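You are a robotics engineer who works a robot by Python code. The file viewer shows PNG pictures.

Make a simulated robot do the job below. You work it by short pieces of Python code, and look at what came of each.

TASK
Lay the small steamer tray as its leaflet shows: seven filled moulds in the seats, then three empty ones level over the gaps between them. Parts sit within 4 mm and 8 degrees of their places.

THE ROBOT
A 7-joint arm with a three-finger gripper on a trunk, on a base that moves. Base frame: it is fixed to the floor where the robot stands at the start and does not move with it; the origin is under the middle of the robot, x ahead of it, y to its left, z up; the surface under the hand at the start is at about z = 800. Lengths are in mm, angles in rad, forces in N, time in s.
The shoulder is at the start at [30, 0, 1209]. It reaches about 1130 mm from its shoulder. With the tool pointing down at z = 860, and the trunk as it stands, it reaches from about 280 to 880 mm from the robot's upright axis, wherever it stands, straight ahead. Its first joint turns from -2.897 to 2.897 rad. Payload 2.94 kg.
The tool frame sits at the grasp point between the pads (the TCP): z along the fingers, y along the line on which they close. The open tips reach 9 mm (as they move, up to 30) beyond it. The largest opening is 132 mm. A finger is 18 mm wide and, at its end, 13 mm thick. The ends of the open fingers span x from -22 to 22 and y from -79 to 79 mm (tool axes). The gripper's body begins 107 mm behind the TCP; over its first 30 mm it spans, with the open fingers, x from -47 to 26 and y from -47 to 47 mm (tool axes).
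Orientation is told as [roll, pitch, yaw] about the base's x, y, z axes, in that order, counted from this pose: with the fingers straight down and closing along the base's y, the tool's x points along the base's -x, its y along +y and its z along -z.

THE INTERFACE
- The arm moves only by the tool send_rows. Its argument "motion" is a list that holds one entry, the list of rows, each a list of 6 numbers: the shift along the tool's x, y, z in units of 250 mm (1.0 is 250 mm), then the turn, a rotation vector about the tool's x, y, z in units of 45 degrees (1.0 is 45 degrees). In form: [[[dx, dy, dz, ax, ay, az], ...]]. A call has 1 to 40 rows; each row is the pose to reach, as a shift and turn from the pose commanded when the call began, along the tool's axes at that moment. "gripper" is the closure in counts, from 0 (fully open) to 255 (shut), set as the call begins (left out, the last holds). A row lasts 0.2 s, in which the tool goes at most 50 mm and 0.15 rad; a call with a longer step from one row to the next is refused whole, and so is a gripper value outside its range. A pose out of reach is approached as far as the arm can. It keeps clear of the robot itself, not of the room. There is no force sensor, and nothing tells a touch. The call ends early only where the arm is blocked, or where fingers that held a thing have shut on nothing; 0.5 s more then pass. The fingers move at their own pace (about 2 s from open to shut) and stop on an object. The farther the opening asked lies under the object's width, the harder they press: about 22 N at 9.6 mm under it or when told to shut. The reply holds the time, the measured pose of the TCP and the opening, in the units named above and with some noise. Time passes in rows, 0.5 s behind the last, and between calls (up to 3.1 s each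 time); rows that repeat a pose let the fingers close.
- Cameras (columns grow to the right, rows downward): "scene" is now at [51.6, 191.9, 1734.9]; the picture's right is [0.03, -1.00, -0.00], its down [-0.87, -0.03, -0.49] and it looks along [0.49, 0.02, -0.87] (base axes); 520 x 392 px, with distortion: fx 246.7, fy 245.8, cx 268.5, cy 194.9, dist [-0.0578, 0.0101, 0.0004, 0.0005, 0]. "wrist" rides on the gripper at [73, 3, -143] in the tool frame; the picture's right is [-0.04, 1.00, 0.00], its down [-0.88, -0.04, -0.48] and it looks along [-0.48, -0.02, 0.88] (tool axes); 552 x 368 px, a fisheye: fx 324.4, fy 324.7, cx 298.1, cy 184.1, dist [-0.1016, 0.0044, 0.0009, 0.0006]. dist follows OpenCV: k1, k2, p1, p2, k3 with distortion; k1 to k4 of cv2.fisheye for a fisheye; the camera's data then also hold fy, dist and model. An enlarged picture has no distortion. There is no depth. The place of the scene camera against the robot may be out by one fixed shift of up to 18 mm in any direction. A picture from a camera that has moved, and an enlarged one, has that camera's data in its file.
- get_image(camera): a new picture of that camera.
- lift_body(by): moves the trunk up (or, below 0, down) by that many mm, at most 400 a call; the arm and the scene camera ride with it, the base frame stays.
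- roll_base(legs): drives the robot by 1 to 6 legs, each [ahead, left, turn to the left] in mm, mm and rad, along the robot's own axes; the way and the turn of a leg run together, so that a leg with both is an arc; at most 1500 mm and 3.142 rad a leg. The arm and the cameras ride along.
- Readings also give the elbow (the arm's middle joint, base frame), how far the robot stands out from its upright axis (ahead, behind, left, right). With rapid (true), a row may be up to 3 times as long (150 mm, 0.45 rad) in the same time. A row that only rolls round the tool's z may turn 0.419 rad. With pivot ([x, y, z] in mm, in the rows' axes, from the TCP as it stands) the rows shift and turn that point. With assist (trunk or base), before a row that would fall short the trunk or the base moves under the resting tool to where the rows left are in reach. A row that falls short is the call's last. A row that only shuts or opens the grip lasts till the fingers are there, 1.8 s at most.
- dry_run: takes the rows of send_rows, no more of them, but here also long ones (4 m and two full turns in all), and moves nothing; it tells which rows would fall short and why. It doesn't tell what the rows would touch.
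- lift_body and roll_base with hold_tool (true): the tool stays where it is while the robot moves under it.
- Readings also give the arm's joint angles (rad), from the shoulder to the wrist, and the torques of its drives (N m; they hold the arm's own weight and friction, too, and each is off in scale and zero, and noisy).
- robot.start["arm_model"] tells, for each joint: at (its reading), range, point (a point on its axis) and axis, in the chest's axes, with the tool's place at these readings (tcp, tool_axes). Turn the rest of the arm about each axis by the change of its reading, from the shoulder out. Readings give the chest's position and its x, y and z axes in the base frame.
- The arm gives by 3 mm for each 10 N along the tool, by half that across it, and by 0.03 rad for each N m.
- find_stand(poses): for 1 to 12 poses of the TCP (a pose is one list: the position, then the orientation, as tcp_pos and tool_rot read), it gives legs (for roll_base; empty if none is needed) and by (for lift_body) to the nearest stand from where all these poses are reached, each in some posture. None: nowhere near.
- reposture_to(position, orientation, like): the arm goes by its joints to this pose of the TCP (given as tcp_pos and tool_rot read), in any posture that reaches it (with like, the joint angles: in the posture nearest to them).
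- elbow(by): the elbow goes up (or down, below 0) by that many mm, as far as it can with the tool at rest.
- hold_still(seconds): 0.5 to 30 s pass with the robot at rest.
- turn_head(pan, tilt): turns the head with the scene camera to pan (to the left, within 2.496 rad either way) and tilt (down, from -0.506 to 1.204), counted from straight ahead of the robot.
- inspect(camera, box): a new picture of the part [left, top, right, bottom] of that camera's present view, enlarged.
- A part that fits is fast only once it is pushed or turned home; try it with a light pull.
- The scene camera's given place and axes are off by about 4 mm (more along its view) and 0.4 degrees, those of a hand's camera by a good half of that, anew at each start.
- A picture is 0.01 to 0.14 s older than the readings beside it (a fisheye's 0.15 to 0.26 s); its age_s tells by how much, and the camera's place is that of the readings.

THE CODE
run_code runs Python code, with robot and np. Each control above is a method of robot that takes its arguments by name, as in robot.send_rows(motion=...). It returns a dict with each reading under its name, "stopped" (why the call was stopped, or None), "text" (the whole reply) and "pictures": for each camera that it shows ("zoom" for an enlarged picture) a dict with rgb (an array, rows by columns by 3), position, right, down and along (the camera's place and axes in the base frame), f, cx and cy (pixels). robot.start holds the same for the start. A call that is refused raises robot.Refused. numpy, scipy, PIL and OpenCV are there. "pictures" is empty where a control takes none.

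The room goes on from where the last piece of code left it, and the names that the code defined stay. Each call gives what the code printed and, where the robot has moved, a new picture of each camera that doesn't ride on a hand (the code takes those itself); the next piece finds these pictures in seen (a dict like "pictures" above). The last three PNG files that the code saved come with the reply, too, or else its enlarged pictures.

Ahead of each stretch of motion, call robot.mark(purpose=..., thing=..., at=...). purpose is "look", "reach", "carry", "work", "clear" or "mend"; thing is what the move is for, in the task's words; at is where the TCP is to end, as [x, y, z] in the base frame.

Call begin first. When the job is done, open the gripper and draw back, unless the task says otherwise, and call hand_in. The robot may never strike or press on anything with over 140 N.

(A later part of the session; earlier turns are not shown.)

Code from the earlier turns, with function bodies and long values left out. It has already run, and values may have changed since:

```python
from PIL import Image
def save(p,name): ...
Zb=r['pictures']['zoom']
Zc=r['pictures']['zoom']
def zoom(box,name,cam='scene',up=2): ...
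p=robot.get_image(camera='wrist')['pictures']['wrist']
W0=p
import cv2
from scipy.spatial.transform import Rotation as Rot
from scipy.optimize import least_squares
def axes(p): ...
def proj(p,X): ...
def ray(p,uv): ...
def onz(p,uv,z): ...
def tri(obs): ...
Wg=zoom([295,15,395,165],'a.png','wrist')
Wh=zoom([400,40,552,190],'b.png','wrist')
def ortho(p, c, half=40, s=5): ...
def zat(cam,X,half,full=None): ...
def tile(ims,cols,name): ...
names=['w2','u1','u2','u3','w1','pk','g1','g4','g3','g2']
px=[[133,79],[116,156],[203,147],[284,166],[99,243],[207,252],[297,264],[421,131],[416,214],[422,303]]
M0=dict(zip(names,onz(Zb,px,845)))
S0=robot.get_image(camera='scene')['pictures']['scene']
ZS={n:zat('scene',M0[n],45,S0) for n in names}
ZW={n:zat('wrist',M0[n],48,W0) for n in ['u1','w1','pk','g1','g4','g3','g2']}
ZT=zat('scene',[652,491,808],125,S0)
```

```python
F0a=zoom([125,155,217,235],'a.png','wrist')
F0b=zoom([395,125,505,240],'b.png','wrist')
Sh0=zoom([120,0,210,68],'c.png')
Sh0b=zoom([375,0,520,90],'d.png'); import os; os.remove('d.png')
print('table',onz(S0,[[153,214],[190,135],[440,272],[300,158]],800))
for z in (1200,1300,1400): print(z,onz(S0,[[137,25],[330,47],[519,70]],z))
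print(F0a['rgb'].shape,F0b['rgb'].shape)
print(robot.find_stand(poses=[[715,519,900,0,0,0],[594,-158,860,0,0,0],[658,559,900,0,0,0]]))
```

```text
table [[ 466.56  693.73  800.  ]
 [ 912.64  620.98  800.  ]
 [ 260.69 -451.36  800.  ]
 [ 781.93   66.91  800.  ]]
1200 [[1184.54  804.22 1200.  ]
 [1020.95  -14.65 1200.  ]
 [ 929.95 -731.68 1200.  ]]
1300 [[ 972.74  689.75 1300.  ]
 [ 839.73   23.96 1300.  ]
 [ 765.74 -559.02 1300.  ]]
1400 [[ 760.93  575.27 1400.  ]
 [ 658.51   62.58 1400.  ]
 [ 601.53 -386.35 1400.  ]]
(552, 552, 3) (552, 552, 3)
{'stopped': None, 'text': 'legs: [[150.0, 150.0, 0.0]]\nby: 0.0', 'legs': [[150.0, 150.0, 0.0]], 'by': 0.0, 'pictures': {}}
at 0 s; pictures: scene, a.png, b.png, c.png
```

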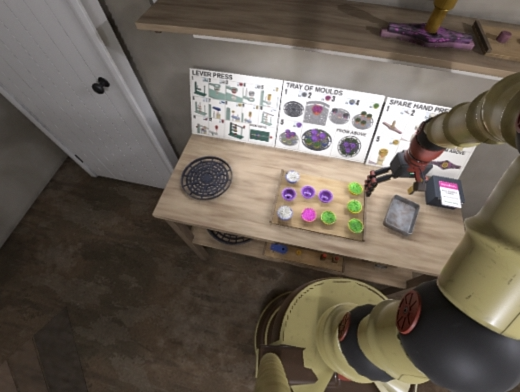

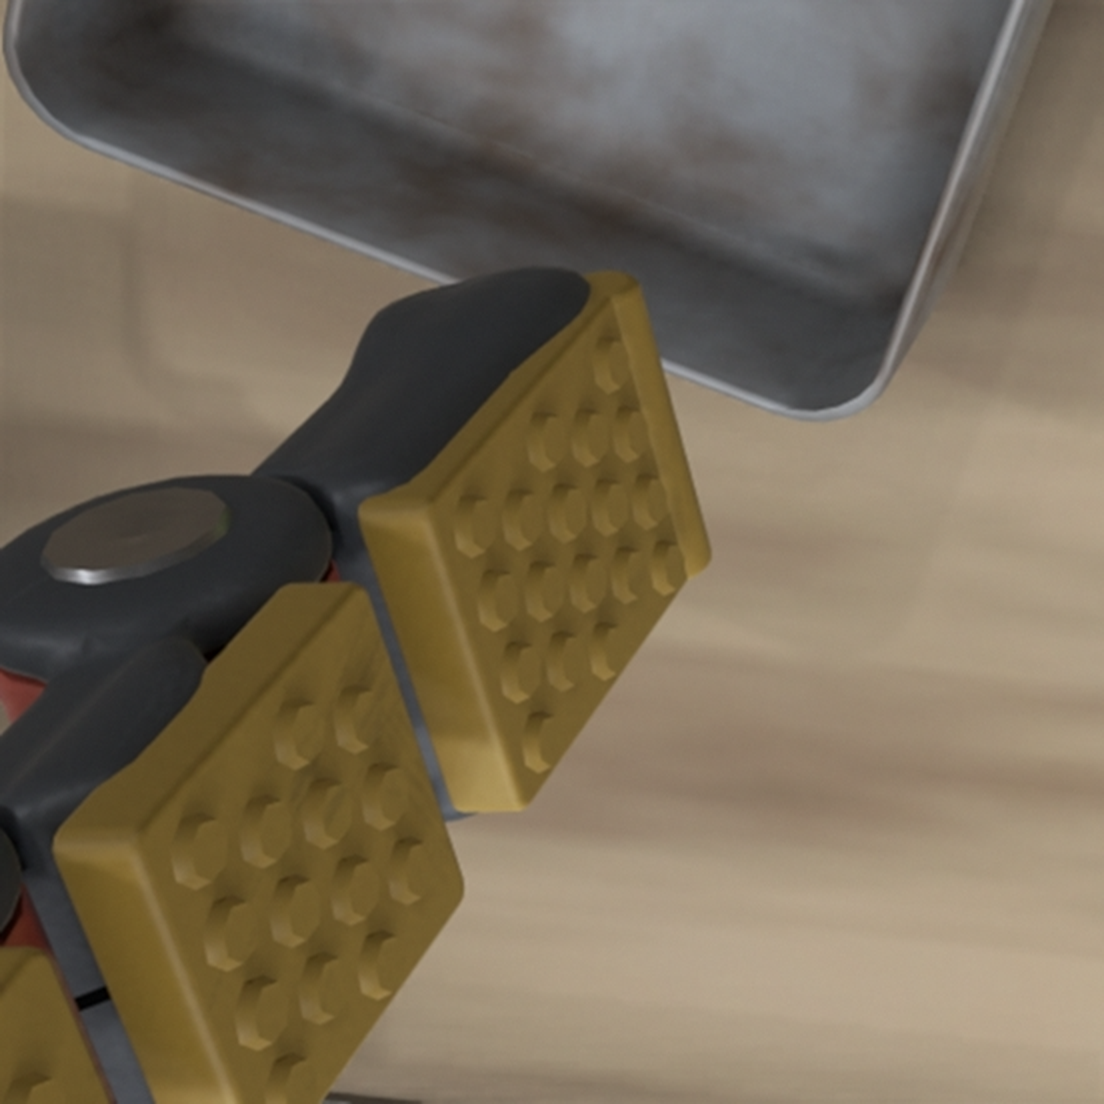

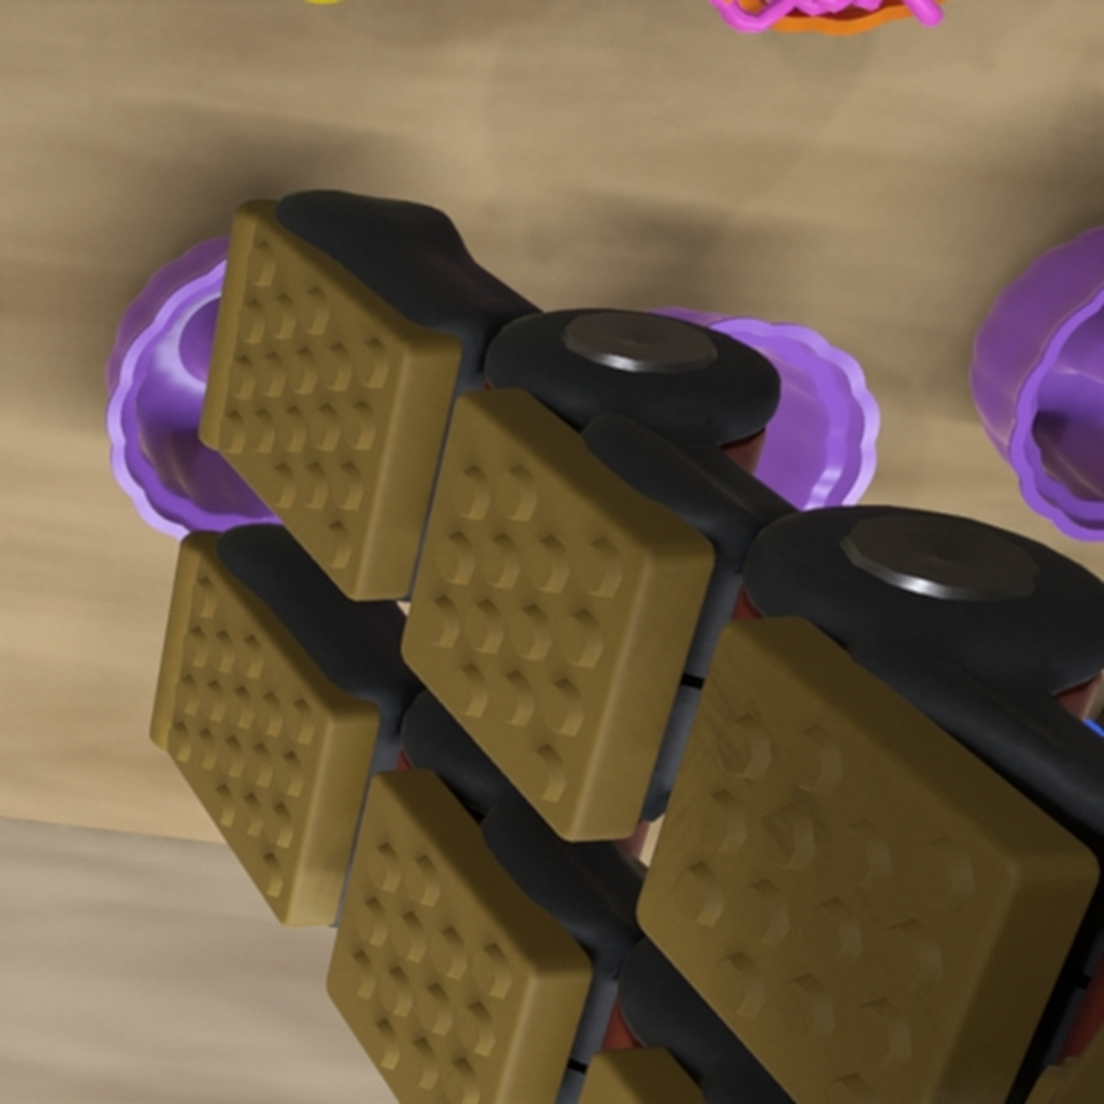

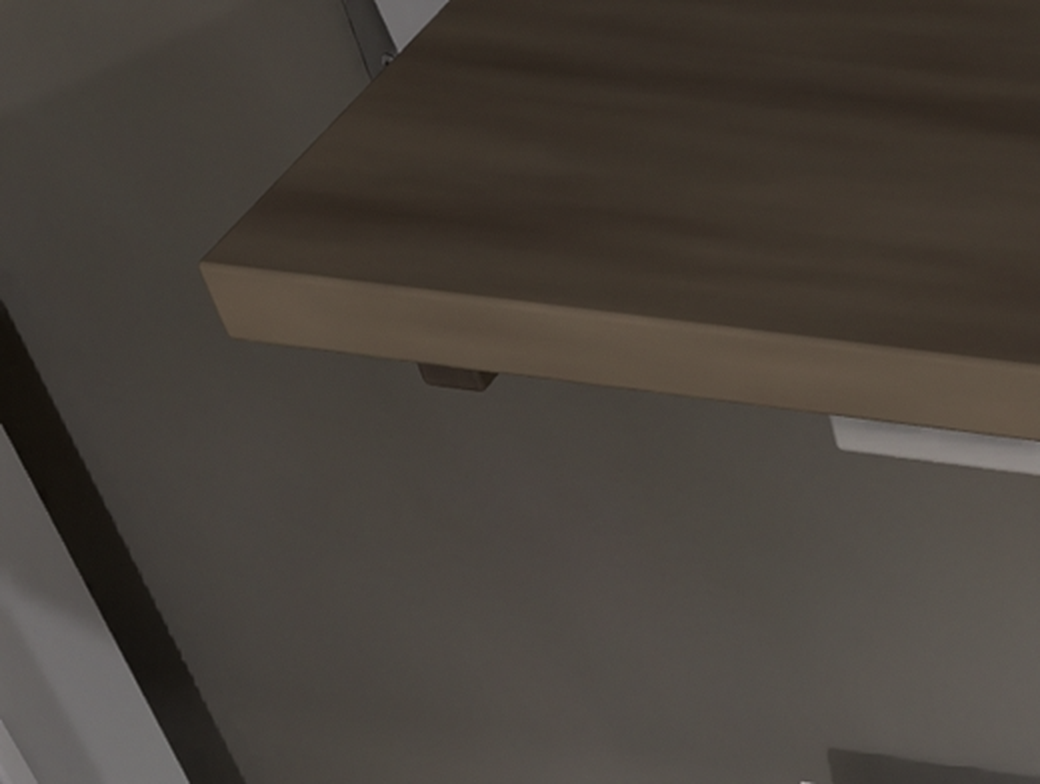

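```python
robot.mark(purpose='reach',thing='pink filled mould',at=[460,45,860])
r=robot.roll_base(legs=[[0,230,0]]); print(r['text']); last=r
W1=robot.get_image(camera='wrist')['pictures']['wrist']
S1=robot.get_image(camera='scene')['pictures']['scene']
print({k:v for k,v in S1.items() if k!='rgb'})
Image.fromarray(W1['rgb']).resize((1104,736),Image.LANCZOS).save('a.png')
```

```text
time_s: 1.9
tcp_pos: [462.0, 41.1, 1036.3]
tool_rot: [0.001, 0.002, 0.0]
finger_gap: 132.1
joint angles: [0.415, 0.068, 0.503, 1.876, 0.002, 0.693, -0.415]
joint torques: [-1.2, -19.47, -14.8, -14.76, -0.07, 0.14, -0.17]
elbow: [186.7, 162.0, 1598.4]
trunk travel left (down, up): [-273.0, 267.0]
robot x, y, heading: [1.0, 232.3, -0.003]
stands out: [527.0, 270.0, 270.0, 279.0]
chest position: [4.3, 228.3, 1208.0]
chest axes: [[1.0, 0.0009, -0.0036], [-0.0009, 1.0, 0.0019], [0.0036, -0.0019, 1.0]]
head pan, tilt: [0.033, 1.056]
{'position': array([  51.6,  419.9, 1735.2]), 'right': array([ 0.03, -1.  , -0.  ]), 'down': array([-0.87, -0.03, -0.49]), 'along': array([ 0.49,  0.02, -0.87]), 'f': 246.7, 'cx': 268.5, 'cy': 194.9, 'fy': 245.8, 'dist': array([-0.06,  0.01,  0.  ,  0.  ,  0.  ]), 'model': 'radial', 'age_s': 0.026}
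at 2 s; pictures: scene, a.png
```

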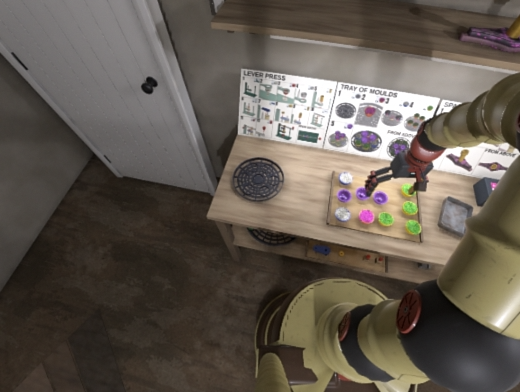

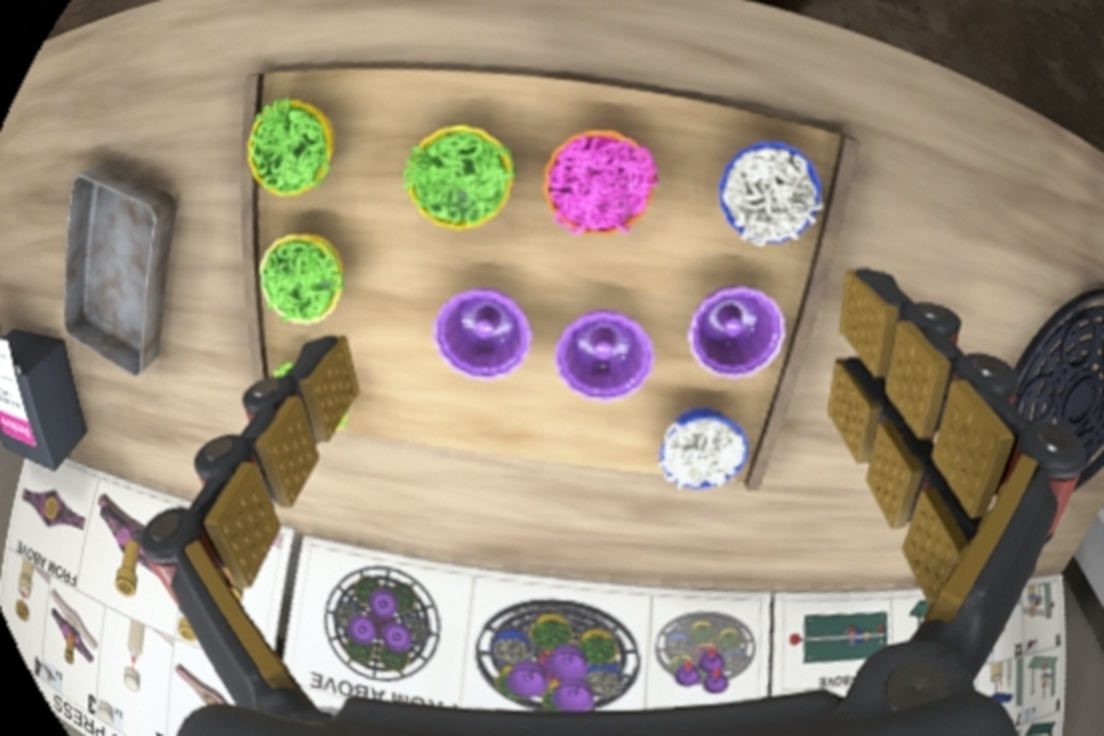

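```python
R0=robot.start; R1=last
ZW1={n:zat('wrist',M0[n],48,W1) for n in names if n!='g4'}
ZS1={n:zat('scene',M0[n],45,S1) for n in names}
ZT1=zat('scene',[652,491,808],125,S1)
ZTW1=robot.inspect(camera='wrist',box=[490,135,552,250])['pictures']['zoom']
Sh1=robot.inspect(camera='scene',box=[190,0,280,68])['pictures']['zoom']
tile([ortho(ZW1[n],M0[n],40,4) for n in ZW1],4,'a.png')
tile([ortho(ZT1,[652,491,808],130,3),ortho(ZTW1,[652,491,808],130,3)],2,'b.png')
save(Sh1,'c.png')
print(list(ZW1))
```

```text
['w2', 'u1', 'u2', 'u3', 'w1', 'pk', 'g1', 'g3', 'g2']
at 2 s; pictures: a.png, b.png, c.png
```

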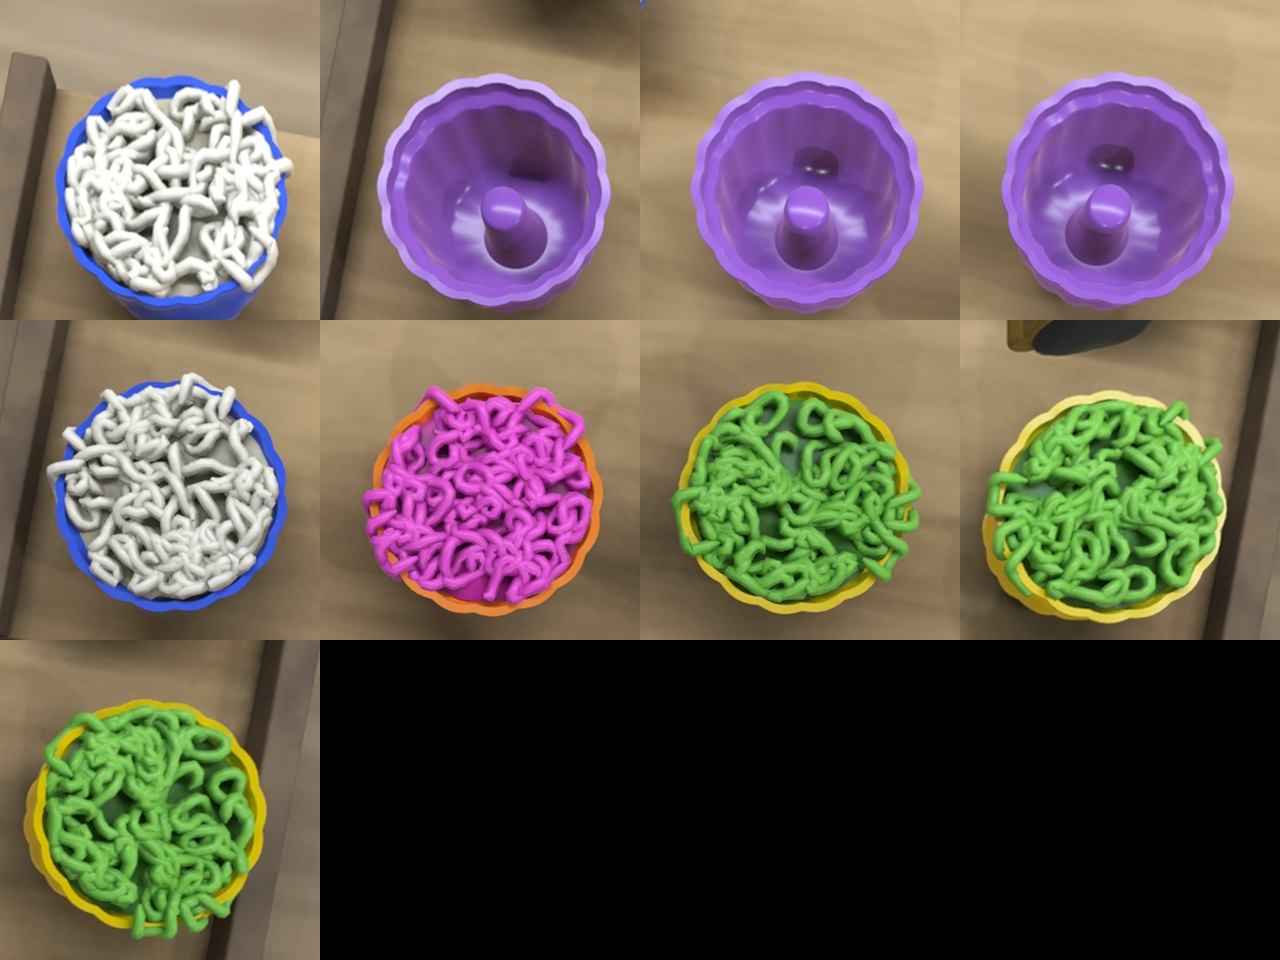

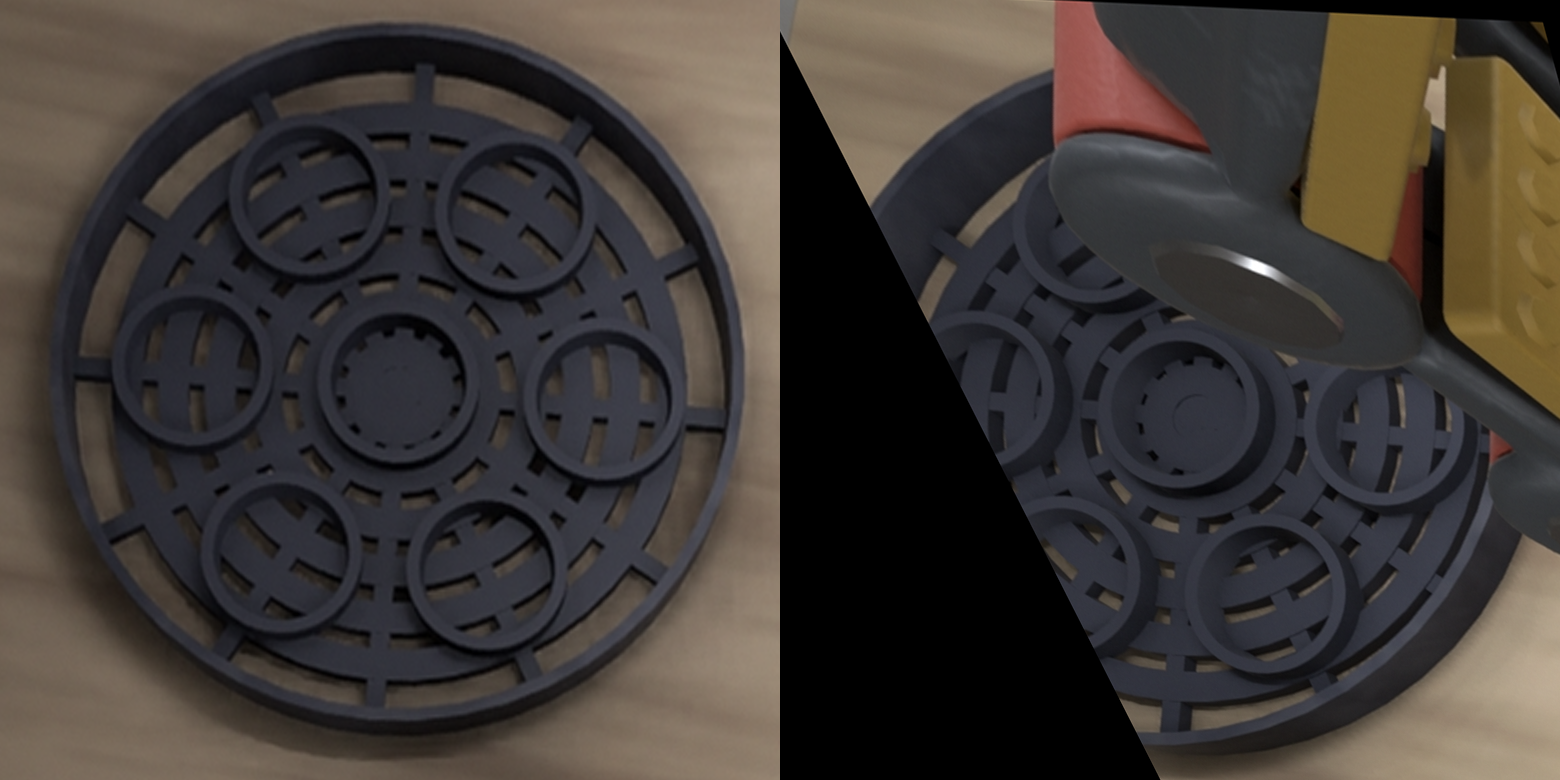

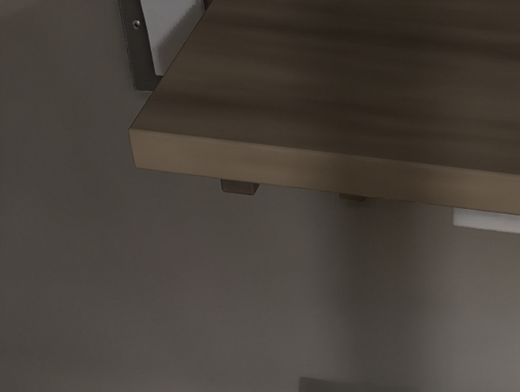

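```python
from scipy import ndimage as ndi
from scipy.optimize import minimize
def fitrim(p,c,R=28.6,search=10,fixR=False,arc=None,s=5,draw=True,band=2.3,maxslope=0.22):
    c=np.array(c,float); half=R+search+6
    im=ortho(p,c,half,s); f=cv2.GaussianBlur(cv2.cvtColor(im,cv2.COLOR_RGB2LAB).astype(np.float32)*np.float32([0.6,1,1]),(0,0),1.6)
    th=np.linspace(0,2*np.pi,192,endpoint=False); ux,uy=np.cos(th),np.sin(th)
    o=np.array(p['position']); v=(o-c)[:2]/(o[2]-c[2])
    wall=(ux*v[0]+uy*v[1])-R/(o[2]-c[2])>maxslope
    w=np.where(wall,0.0,1.0)
    if arc is not None: w=w*arc(th)
    def samp(x,y):
        U=(half-y)*s-0.5; V=(half-x)*s-0.5
        return cv2.remap(f,U.astype(np.float32).reshape(-1,len(th)),V.astype(np.float32).reshape(-1,len(th)),cv2.INTER_LINEAR)
    def sc(dx,dy,r,d=0.5):
        g=np.linalg.norm(samp(dx+(r+d)*ux,dy+(r+d)*uy)-samp(dx+(r-d)*ux,dy+(r-d)*uy),axis=2)
        return (np.sqrt(g+1)*w).sum(1)/w.sum()
    # coarse: rim colour inside, other outside
    hsv=cv2.cvtColor(im,cv2.COLOR_RGB2HSV).astype(np.float32)
    g=np.arange(-search,search+.01,0.5); DX,DY=[a.reshape(-1,1) for a in np.meshgrid(g,g)]
    S=sc(DX,DY,R,0.8)-0.6*sc(DX,DY,R+2.3,0.6); k=S.argmax(); x0=[DX[k,0],DY[k,0]]
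    best=None
    def rr(r,ph): return r+1.1*(np.abs(np.cos(8*(th-ph)))-0.637)
    for ph in np.arange(4)*np.pi/32:
        F=lambda q:-sc(q[0],q[1],rr(R if fixR else q[2],q[3]/10),0.35)[0]
        q0=np.array(x0+[R,ph*10]); res=minimize(F,q0,method='Nelder-Mead',options=dict(initial_simplex=np.vstack([q0,q0+0.4*np.eye(4)]),xatol=0.01,fatol=1e-3))
        if best is None or res.fun<best.fun: best=res
    q=best.x; r=R if fixR else q[2]
    im=im.copy(); ra=rr(r,q[3]/10)
    for i in range(0,len(th),2):
        cv2.circle(im,(int(round((half-q[1]-ra[i]*uy[i])*s-.5)),int(round((half-q[0]-ra[i]*ux[i])*s-.5))),1,(255,0,0) if w[i] else (0,255,255),-1)
    return c+[q[0],q[1],0],r,im
OBS=[]; ims=[]
for tag,D in (('W0',ZW),('W1',ZW1),('S0',ZS),('S1',ZS1)):
    for n,p in D.items():
        c=M0[n]+([-5,-2,-3] if tag[0]=='W' else [1,0,-3])
        X,r,im=fitrim(p,c,R=28.7 if tag[0]=='W' else 29.1,search=6)
        OBS.append((tag,n,p,X,r)); print(tag,n,X,round(r,2)); ims.append(cv2.resize(im,(240,240),interpolation=cv2.INTER_AREA))
tile(ims,6,'a.png')
print('shelf',tri([(Sh0,(100,132)),(Sh1,(129,129))]))
```

```text
W0 u1 [550.42 121.19 842.  ] 29.04
W0 w1 [465.43 137.51 842.  ] 29.11
W0 pk [459.23  44.23 842.  ] 28.97
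W0 g1 [451.32 -30.65 842.  ] 29.13
W0 g4 [ 587.24 -155.85  842.  ] 29.07
W0 g3 [ 502.22 -139.83  842.  ] 29.11
W0 g2 [ 419.33 -133.25  842.  ] 29.13
W1 w2 [636.68 105.52 842.  ] 29.14
W1 u1 [551.59 121.78 842.  ] 29.13
W1 u2 [564.32  42.89 842.  ] 29.07
W1 u3 [546.51 -28.1  842.  ] 29.08
W1 w1 [466.23 138.17 842.  ] 29.18
W1 pk [459.69  44.37 842.  ] 29.12
W1 g1 [451.29 -30.86 842.  ] 29.16
W1 g3 [ 501.56 -140.24  842.  ] 29.11
W1 g2 [ 418.75 -133.57  842.  ] 29.24
S0 w2 [648.02 108.91 842.  ] 28.73
S0 u1 [559.93 124.36 842.  ] 29.71
S0 u2 [573.37  44.01 842.  ] 29.7
S0 u3 [555.47 -28.11 842.  ] 29.69
S0 w1 [472.69 139.01 842.  ] 28.57
S0 pk [466.51  45.17 842.  ] 27.33
S0 g1 [458.3  -29.72 842.  ] 28.41
S0 g4 [ 596.75 -158.06  842.  ] 30.14
S0 g3 [ 509.94 -142.27  842.  ] 29.63
S0 g2 [ 425.59 -135.79  842.  ] 29.67
S1 w2 [647.94 107.38 842.  ] 28.82
S1 u1 [560.43 122.95 842.  ] 29.71
S1 u2 [573.76  42.24 842.  ] 30.11
S1 u3 [555.89 -29.33 842.  ] 29.66
S1 w1 [473.13 137.94 842.  ] 28.59
S1 pk [466.85  44.22 842.  ] 27.31
S1 g1 [458.75 -32.24 842.  ] 29.68
S1 g4 [ 596.98 -158.99  842.  ] 30.32
S1 g3 [ 510.45 -143.32  842.  ] 29.69
S1 g2 [ 426.06 -136.3   842.  ] 29.87
shelf (array([ 834.04,  618.05, 1372.36]), [np.float64(0.12036540287264488), np.float64(0.12036540287266329)])
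at 2 s; pictures: a.png
```

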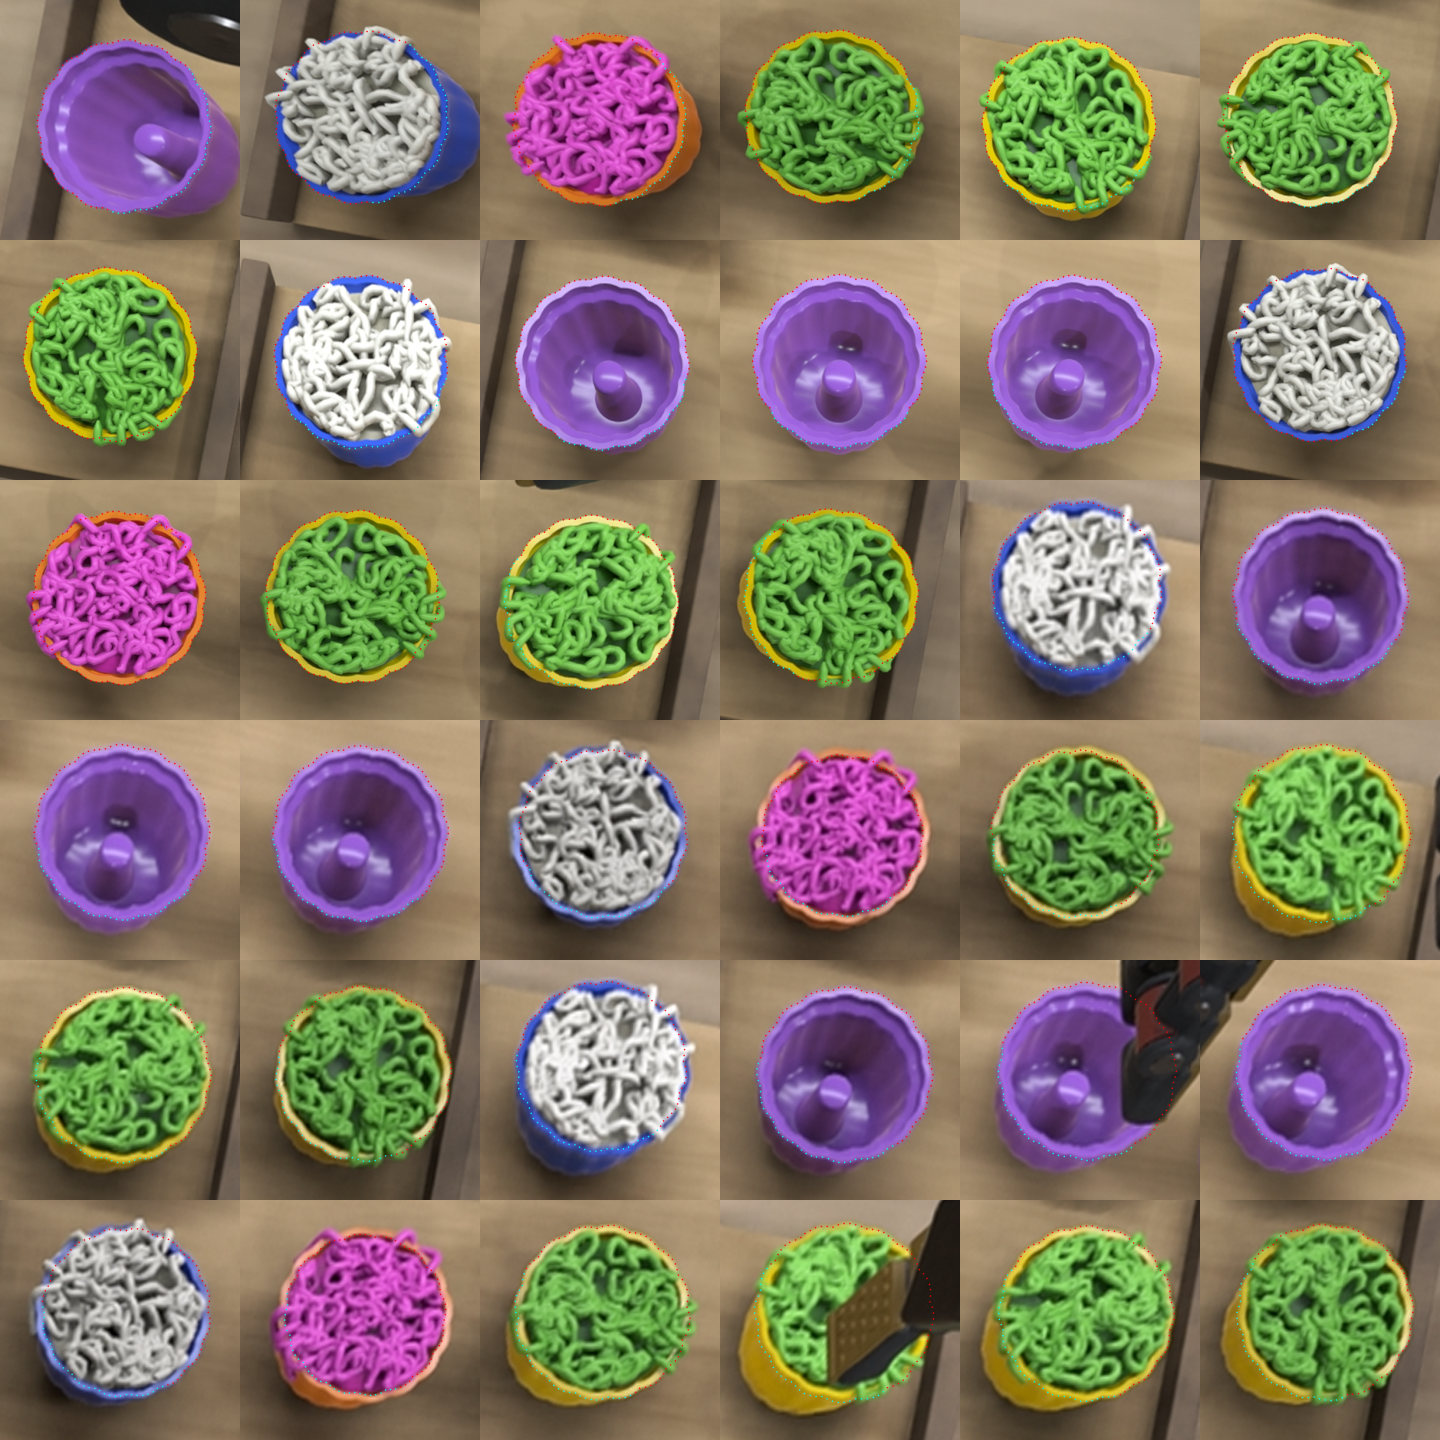

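```python
Rb=np.diag([-1.,1,-1])
def Rtool(rpy): return Rot.from_euler('xyz',rpy).as_matrix()@Rb
def intool(p,rd):
    R=Rtool(rd['tool_rot']); q=dict(p); q['position']=R.T@(np.array(p['position'])-rd['tcp_pos'])
    for k in ('right','down','along'): q[k]=R.T@np.array(p[k])
    return q
np.set_printoptions(precision=4)
for p,rd in ((W0,R0),(W1,R1)):
    q=intool(p,rd); print(q['position'],q['right'],q['down'],q['along'])
np.set_printoptions(precision=2)
def ony(p,uv,y):
    d=ray(p,uv); o=np.array(p['position']); return o+d*((y-o[1])/d[:,1])[:,None]
a=intool(F0a,R0); b=intool(F0b,R0)
ua=np.array([(637,283),(711,560),(428,503),(523,808)])/2-.25
ub=np.array([(236,208),(199,440),(412,338),(356,598),(182,540),(149,740),(335,712),(286,924)])/2-.25
print(ony(a,ua,-66)); print(ony(b,ub,66))
def res(q):
    dt=q[:3]; dr=q[3:6]/1000; w,z1,z0,g,g0,xo=q[6:]
    def mod(p):
        p=dict(p); p['position']=p['position']+dt; M=Rot.from_rotvec(dr).as_matrix()
        for k in ('right','down','along'): p[k]=M@p[k]
        return p
    pad=lambda x,s:[[x+w,s*g,z1],[x-w,s*g,z1],[x+w,s*g0,z0],[x-w,s*g0,z0]]
    return np.r_[(proj(mod(a),pad(0,-1))-ua).ravel()/2,(proj(mod(b),pad(xo,1)+pad(-xo,1))-ub).ravel()/2,dt/2,dr/0.003,(g-66)/.4,(z1-8.5)/.7,(xo-13)/.3]
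s=least_squares(res,[0,0,0,0,0,0,8,9,-15,66,66,13]); print(s.x,s.fun, np.sqrt(np.diag(np.linalg.inv(s.jac.T@s.jac))))
```

```text
[  72.1843    4.     -142.0559] [-0.0415  0.9992  0.0006] [-0.8786 -0.0362 -0.4761] [-0.4756 -0.0203  0.8795]
[  73.2859    4.1429 -142.8496] [-0.0439  0.9991 -0.0008] [-0.879  -0.0389 -0.4754] [-0.475  -0.0202  0.8797]
[[  4.55 -66.     4.98]
 [-12.88 -66.     5.12]
 [  5.7  -66.   -20.85]
 [-11.47 -66.   -20.85]]
[[ 17.84  66.     5.53]
 [  0.24  66.     5.35]
 [ 19.49  66.   -21.67]
 [  2.1   66.   -21.48]
 [ -8.04  66.     5.45]
 [-25.76  66.     5.49]
 [ -5.99  66.   -21.83]
 [-23.18  66.   -21.23]]
[  3.94  -0.34   2.68  -2.72   1.1    1.93   8.77   8.17 -15.66  66.06  67.5   13.01] [ 0.5  -0.42  0.46  0.25 -0.53 -0.4  -0.3  -0.04  0.23  0.06  0.18 -0.41 -0.83  0.65 -0.03 -0.24  0.26  0.34  0.51 -0.14 -0.62 -0.37  0.52  0.61
  1.97 -0.17  1.34 -0.91  0.37  0.64  0.14 -0.47  0.03] [0.59 0.49 1.   2.37 2.8  1.55 0.09 0.67 0.72 0.35 0.4  0.12]
at 2 s; pictures: none, as the robot has not moved
```

```python
MW={}
for tag,n,p,X,r in OBS:
    if tag[0]=='W': MW.setdefault(n,[]).append(X)
MW={n:np.mean(v,0)+[-3.9,-0.3,-2.7] for n,v in MW.items()}
print('rail',tri([(Wh,(925/2,474/2)),(W1,(428,70))]))
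def clear(c,yaw,others,gap,R=29.5):
    ex=np.array([-np.cos(yaw),-np.sin(yaw)]); ey=np.array([-np.sin(yaw),np.cos(yaw)]); m=99
    for o in others:
        d=np.array(o[:2])-c[:2]; x,y=d@ex,d@ey
        for hw,y0,y1 in ((9,-gap/2-13,-gap/2),(22,gap/2,gap/2+13)):
            m=min(m,np.hypot(max(abs(x)-hw,0),max(y0-y,y-y1,0))-R)
    return m
order=['pk','w1','w2','g1','g2','g3','g4','u1','u2','u3']
ys=np.arange(-90,91,15); print('   ',ys)
for i,n in enumerate(order):
    print(n,np.array([int(clear(MW[n],np.radians(y),[MW[m] for m in order[i+1:]],76)) for y in ys]),MW[n])
# leaflet plan view, rectified by its panel
L=robot.inspect(camera='wrist',box=[155,275,230,350])['pictures']['zoom']; Image.fromarray(L['rgb']).resize((1104,1104),Image.LANCZOS).save('a.png')
```

```text
rail (array([434.34, 195.62, 825.95]), [np.float64(0.20675187600565498), np.float64(0.20675187600564116)])
    [-90 -75 -60 -45 -30 -15   0  15  30  45  60  75  90]
pk [24 20 20  9 -1 -5 -5 -2  7 20 29 23 24] [455.56  44.   839.3 ]
w1 [ 4  1  8 20 31 42 49 39 27 15  7  6  5] [461.93 137.54 839.3 ]
w2 [ 5 10 14 14 15 23 34 27 15  4  2  6  5] [632.78 105.22 839.3 ]
g1 [14 12 10 17 26 27 27 33 39 32 21 14 14] [447.41 -31.06 839.3 ]
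g2 [ 2 -1  1 11 23 34 45 40 29 17  6  1  2] [ 415.14 -133.71  839.3 ]
g3 [ 4  1  8 20 31 39 35 38 27 15  7  6  5] [ 497.99 -140.33  839.3 ]
g4 [89 90 79 68 57 50 49 53 50 49 54 63 76] [ 583.34 -156.15  839.3 ]
u1 [32 43 37 26 13  2 -1 -1  0 10 22 34 44] [547.11 121.19 839.3 ]
u2 [35 25 14  1 -7 -7 -7  0 12 24 34 34 23] [560.42  42.59 839.3 ]
u3 [99 99 99 99 99 99 99 99 99 99 99 99 99] [542.61 -28.4  839.3 ]
at 2 s; pictures: a.png
```

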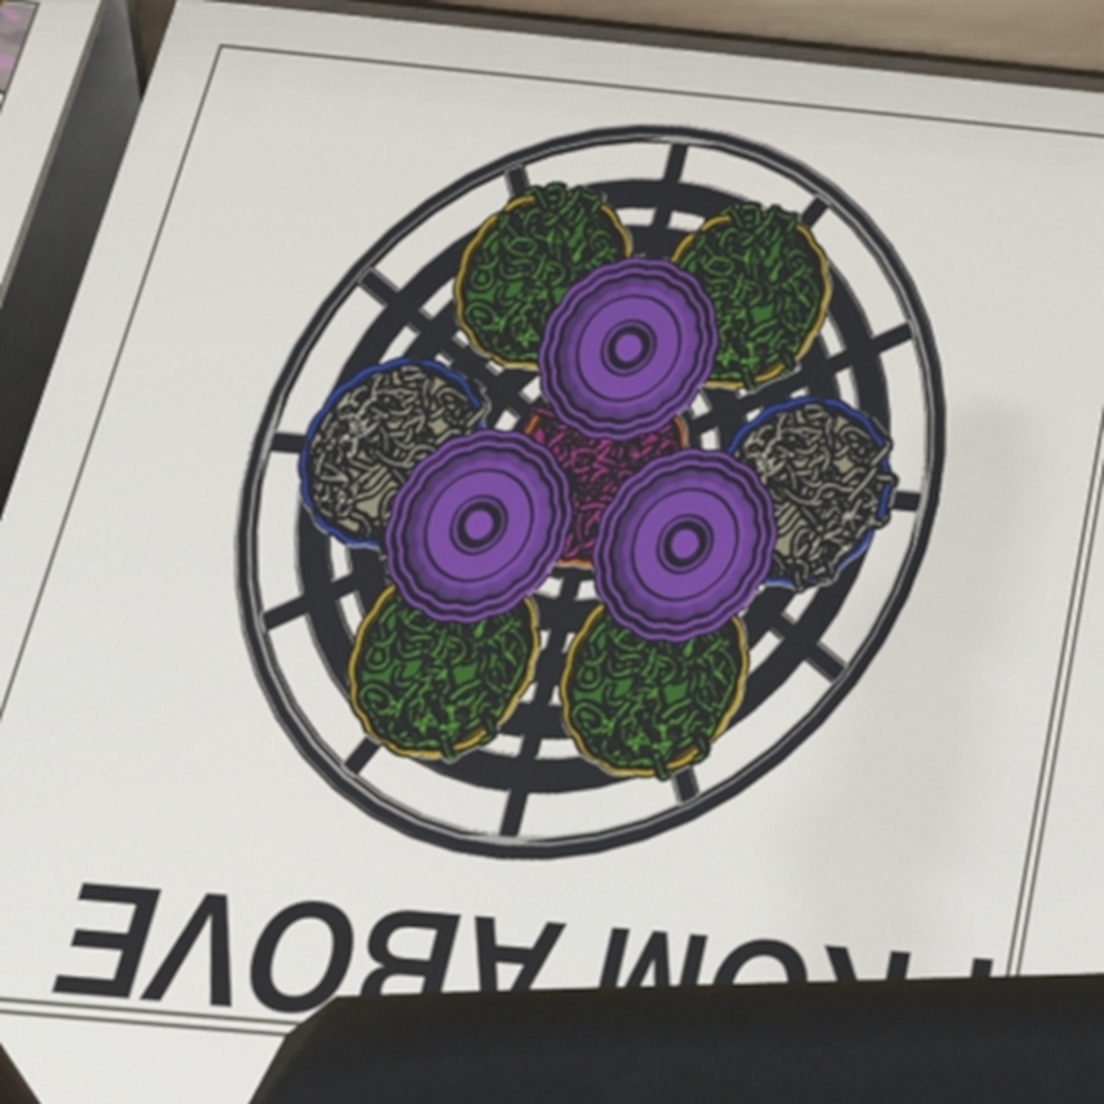

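```python
sp=np.float32([(680,146),(820,204),(910,330),(920,501),(842,673),(691,799),(509,833),(352,768),(268,625),(273,441),(367,272),(513,167)])
an=np.radians(np.arange(12)*30); Hh,_=cv2.findHomography(sp,np.float32(np.c_[np.cos(an),np.sin(an)]*107))
print(cv2.perspectiveTransform(np.float32([[(629,348),(481,523),(685,543),(394,455),(806,493)]]),Hh)[0])
cmd=dict(p=np.array([462.0,41.1,1036.3]),R=Rtool([0.001,0.002,0.0]))
def cnt(g): return int(round(255*(1-g/132)))
def rows_of(poses):
    out=[]
    for p,R in poses:
        out.append(list(map(float,np.r_[cmd['R'].T@(p-cmd['p'])/250,Rot.from_matrix(cmd['R'].T@R).as_rotvec()/(np.pi/4)])))
    return out
def send(poses,grip=None):
    global last
    kw={} if grip is None else dict(gripper=grip)
    r=robot.send_rows(motion=[rows_of(poses)],**kw); last=r
    cmd['p'],cmd['R']=np.array(poses[-1][0],float),poses[-1][1]
    print('t',r['time_s'],'cmd',cmd['p'],'tcp',r['tcp_pos'],r['tool_rot'],'gap',r['finger_gap'],'stopped',r['stopped'],'\n  q',r['joint angles'],'tq',r['joint torques'])
    if r['stopped']:
        print(r['text']); cmd['p']=np.array(r['tcp_pos']); cmd['R']=Rtool(r['tool_rot']); raise RuntimeError('stopped')
    return r
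def ease(t): t=np.clip(t,0,1); return t*t*(3-2*t)
def slerp(Ra,Rc,t): return Ra@Rot.from_rotvec(Rot.from_matrix(Ra.T@Rc).as_rotvec()*t).as_matrix()
def Ry(deg): return Rtool([0,0,np.radians(deg)])
def line(p,R=None,n=None,v=30):
    p=np.array(p,float); R=cmd['R'] if R is None else R
    a=np.linalg.norm(Rot.from_matrix(cmd['R'].T@R).as_rotvec())
    n=n or int(max(2,np.ceil(1.5*np.linalg.norm(p-cmd['p'])/v),np.ceil(1.5*a/0.14)))
    return [(cmd['p']+(p-cmd['p'])*ease(k/n),slerp(cmd['R'],R,ease(k/n))) for k in range(1,n+1)]
def wr(name=None):
    p=robot.get_image(camera='wrist')['pictures']['wrist']
    if name: Image.fromarray(p['rgb']).resize((1104,736),Image.LANCZOS).save(name)
    return p
robot.mark(purpose='reach',thing='pink filled mould',at=[455.6,44,857])
r=send(line([455.6,44,897],Ry(55)),cnt(78)); print(r['text']); print(r['pictures'].keys())
W2=wr('a.png'); R2=r
F2=zoom([180,60,430,290],'b.png','wrist')
```

```text
[[ 38.93  -0.15]
 [-19.   -33.84]
 [-19.24  33.2 ]
 [ -1.15 -67.32]
 [ -0.64  69.14]]
t 5.0 cmd [455.6  44.  897. ] tcp [453.1, 45.9, 899.5] [-0.003, 0.003, 0.96] gap 78.7 stopped None 
  q [0.41, 0.248, 0.651, 1.836, -0.009, 0.403, -1.361] tq [-1.05, -21.01, -14.46, -10.82, -0.18, 0.16, -0.06]
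time_s: 5.0
tcp_pos: [453.1, 45.9, 899.5]
tool_rot: [-0.003, 0.003, 0.96]
finger_gap: 78.7
joint angles: [0.41, 0.248, 0.651, 1.836, -0.009, 0.403, -1.361]
joint torques: [-1.05, -21.01, -14.46, -10.82, -0.18, 0.16, -0.06]
elbow: [265.6, 127.5, 1532.7]
joints allow a turn about the tool's z of: [4.363, -1.571]
trunk travel left (down, up): [-273.0, 267.0]
robot x, y, heading: [1.0, 231.9, -0.005]
stands out: [517.0, 270.0, 272.0, 270.0]
chest position: [4.6, 230.2, 1207.9]
chest axes: [[1.0, 0.0008, -0.0038], [-0.0008, 1.0, 0.0005], [0.0038, -0.0005, 1.0]]
head pan, tilt: [0.033, 1.056]
dict_keys([])
at 5 s; pictures: scene, a.png, b.png
```

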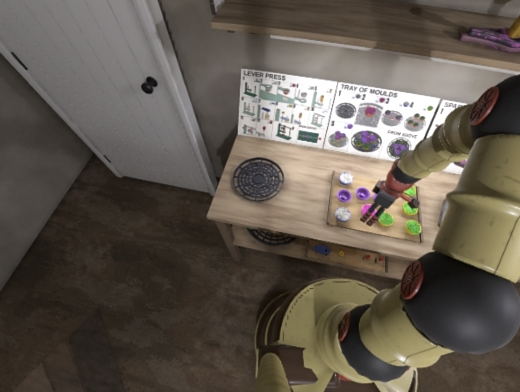

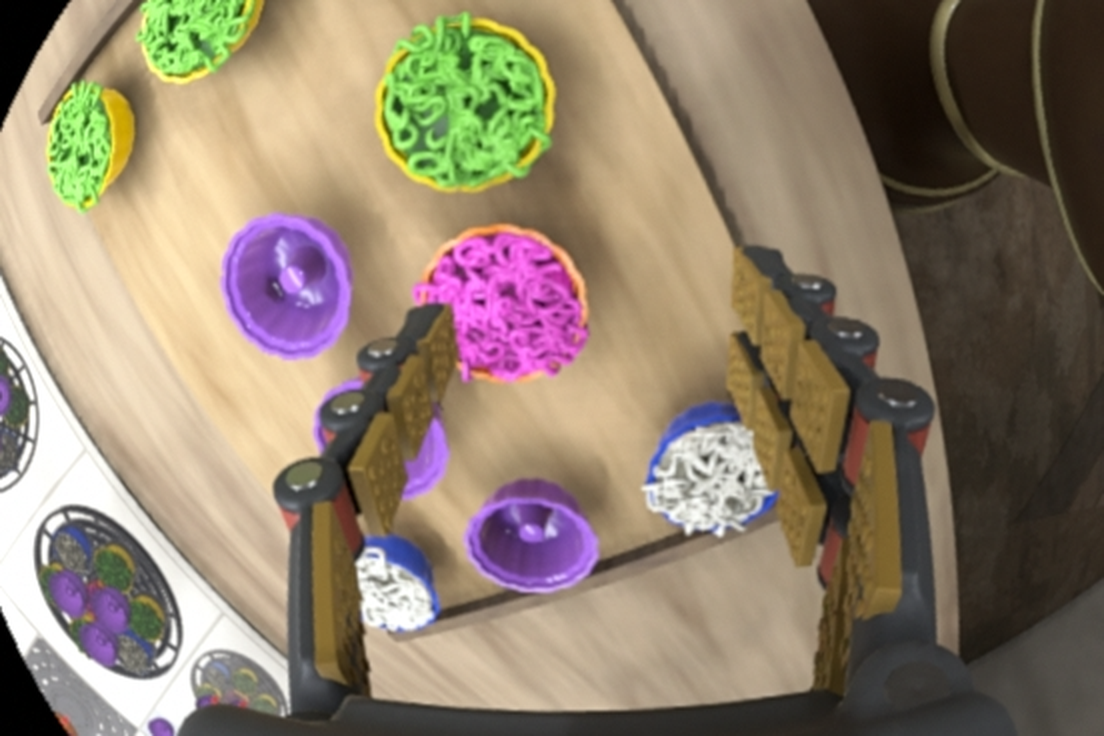

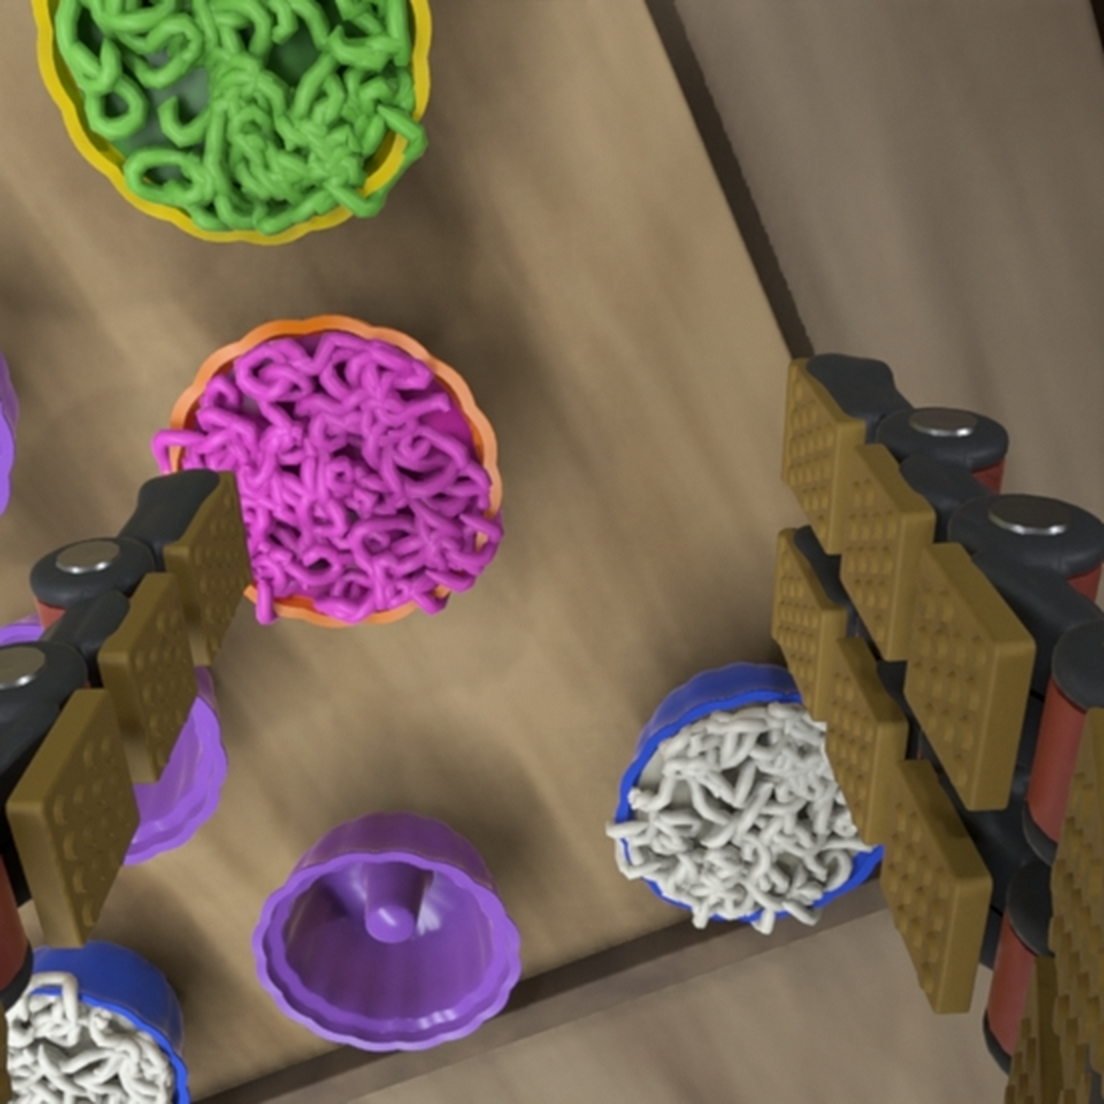

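```python
print({k:v for k,v in W2.items() if k!='rgb'})
print({k:v for k,v in W1.items() if k!='rgb'})
for n,uv in dict(pk=(252,152),g1=(232,52),u3=(142,145),u1=(266,273),w1=(357,238),g4=(38,74)).items():
    print(n,proj(W2,MW[n])[0],uv,onz(W2,uv,842)[0],MW[n])
S2=seen['scene']; print({k:v for k,v in S2.items() if k!='rgb'})
Z2=zoom([325,165,430,245],'a.png')
im=np.array(Image.open('a.png'))
for n in names:
    u=proj(Z2,M0[n])[0]*2; cv2.circle(im,(int(u[0]),int(u[1])),4,(255,0,0),-1)
R=Rtool(R2['tool_rot'])
for t in ([0,0,0],[0,-39,22],[13,39,22],[-13,39,22]):
    u=proj(Z2,R2['tcp_pos']+R@t+[0,0,15])[0]*2; cv2.circle(im,(int(u[0]),int(u[1])),4,(0,255,255),-1)
Image.fromarray(im).save('a.png')
```

```text
{'position': array([ 409.6,  -10.3, 1042.3]), 'right': array([-0.79,  0.61,  0.  ]), 'down': array([0.54, 0.7 , 0.47]), 'along': array([ 0.29,  0.37, -0.88]), 'f': 324.4, 'cx': 298.1, 'cy': 184.1, 'fy': 324.7, 'dist': array([-0.1,  0. ,  0. ,  0. ]), 'model': 'fisheye', 'age_s': 0.197}
{'position': array([ 389. ,   45.1, 1179.3]), 'right': array([0.04, 1.  , 0.  ]), 'down': array([ 0.88, -0.04,  0.47]), 'along': array([ 0.47, -0.02, -0.88]), 'f': 324.4, 'cx': 298.1, 'cy': 184.1, 'fy': 324.7, 'dist': array([-0.1,  0. ,  0. ,  0. ]), 'model': 'fisheye', 'age_s': 0.203}
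pk [292.92 134.17] (252, 152) [484.47  36.32 842.  ] [455.56  44.   839.3 ]
g1 [230.23  41.1 ] (232, 52) [450.63 -24.34 842.  ] [447.41 -31.06 839.3 ]
u3 [139.82 134.  ] (142, 145) [545.89 -21.06 842.  ] [542.61 -28.4  839.3 ]
u1 [264.12 266.37] (266, 273) [549.24 126.37 842.  ] [547.11 121.19 839.3 ]
w1 [359.66 229.58] (357, 238) [467.26 141.38 842.  ] [461.93 137.54 839.3 ]
g4 [40.07 65.28] (38, 74) [ 588.97 -151.07  842.  ] [ 583.34 -156.15  839.3 ]
{'position': array([  52. ,  421.8, 1734.9]), 'right': array([ 0.03, -1.  , -0.  ]), 'down': array([-0.87, -0.03, -0.49]), 'along': array([ 0.49,  0.02, -0.87]), 'f': 246.7, 'cx': 268.5, 'cy': 194.9, 'fy': 245.8, 'dist': array([-0.06,  0.01,  0.  ,  0.  ,  0.  ]), 'model': 'radial', 'age_s': 0.053}
at 5 s; pictures: a.png
```

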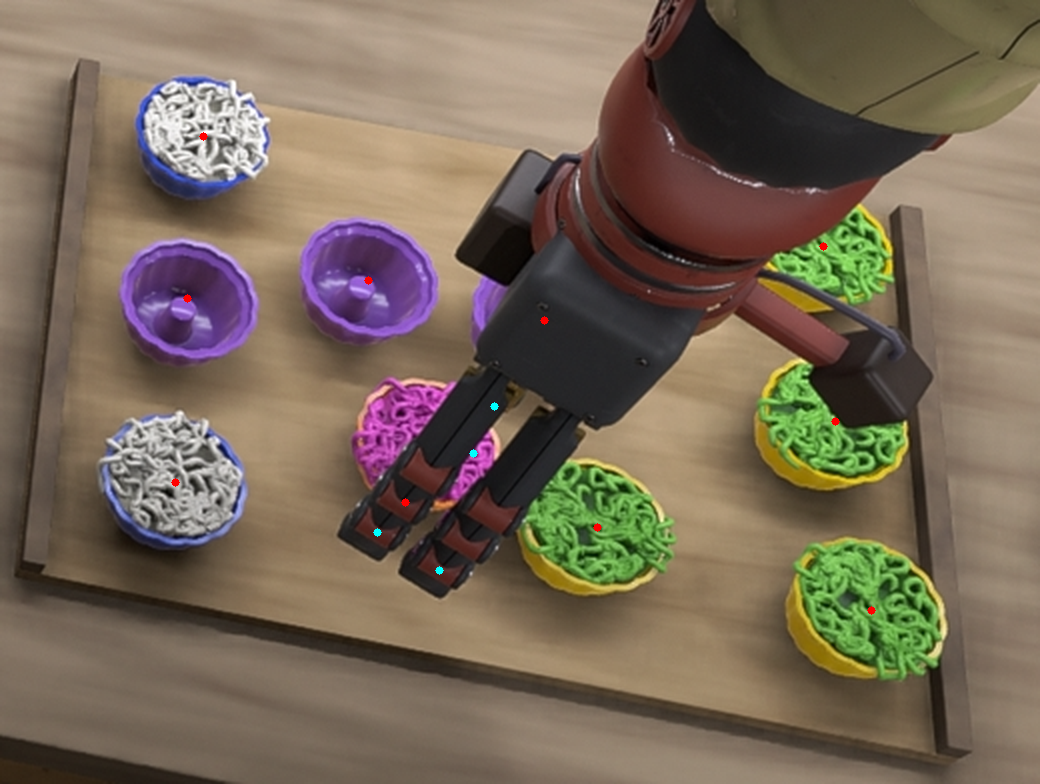

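```python
ims=[]; ZW2={}
guess={n:MW[n]+[3,5.5,2.7] for n in MW}; guess['pk']=np.array([484.5,36.3,842])
for n in ['pk','g1','u3','u1','w1','g4']:
    p=zat('wrist',guess[n],45,W2); ZW2[n]=p
    X,r,im=fitrim(p,guess[n],R=29.1,search=5); print(n,X,round(r,2),p['position']); ims.append(im)
    OBS.append(('W2',n if n!='pk' else 'pk2',p,X,r))
tile(ims,3,'a.png')
F2a=zoom([170,135,262,227],'b.png','wrist')
F2b=zoom([330,110,440,235],'c.png','wrist')
```

```text
pk [486.05  36.79 842.  ] 29.03 [ 409.6  -10.3 1042.3]
g1 [451.36 -24.7  842.  ] 29.19 [ 409.6  -10.3 1042.3]
u3 [546.75 -21.88 842.  ] 29.12 [ 409.6  -10.3 1042.3]
u1 [550.81 127.44 842.  ] 29.01 [ 409.6  -10.3 1042.3]
w1 [465.76 143.62 842.  ] 29.16 [ 409.6  -10.3 1042.3]
g4 [ 587.89 -150.95  842.  ] 29.4 [ 409.6  -10.3 1042.3]
at 5 s; pictures: a.png, b.png, c.png
```

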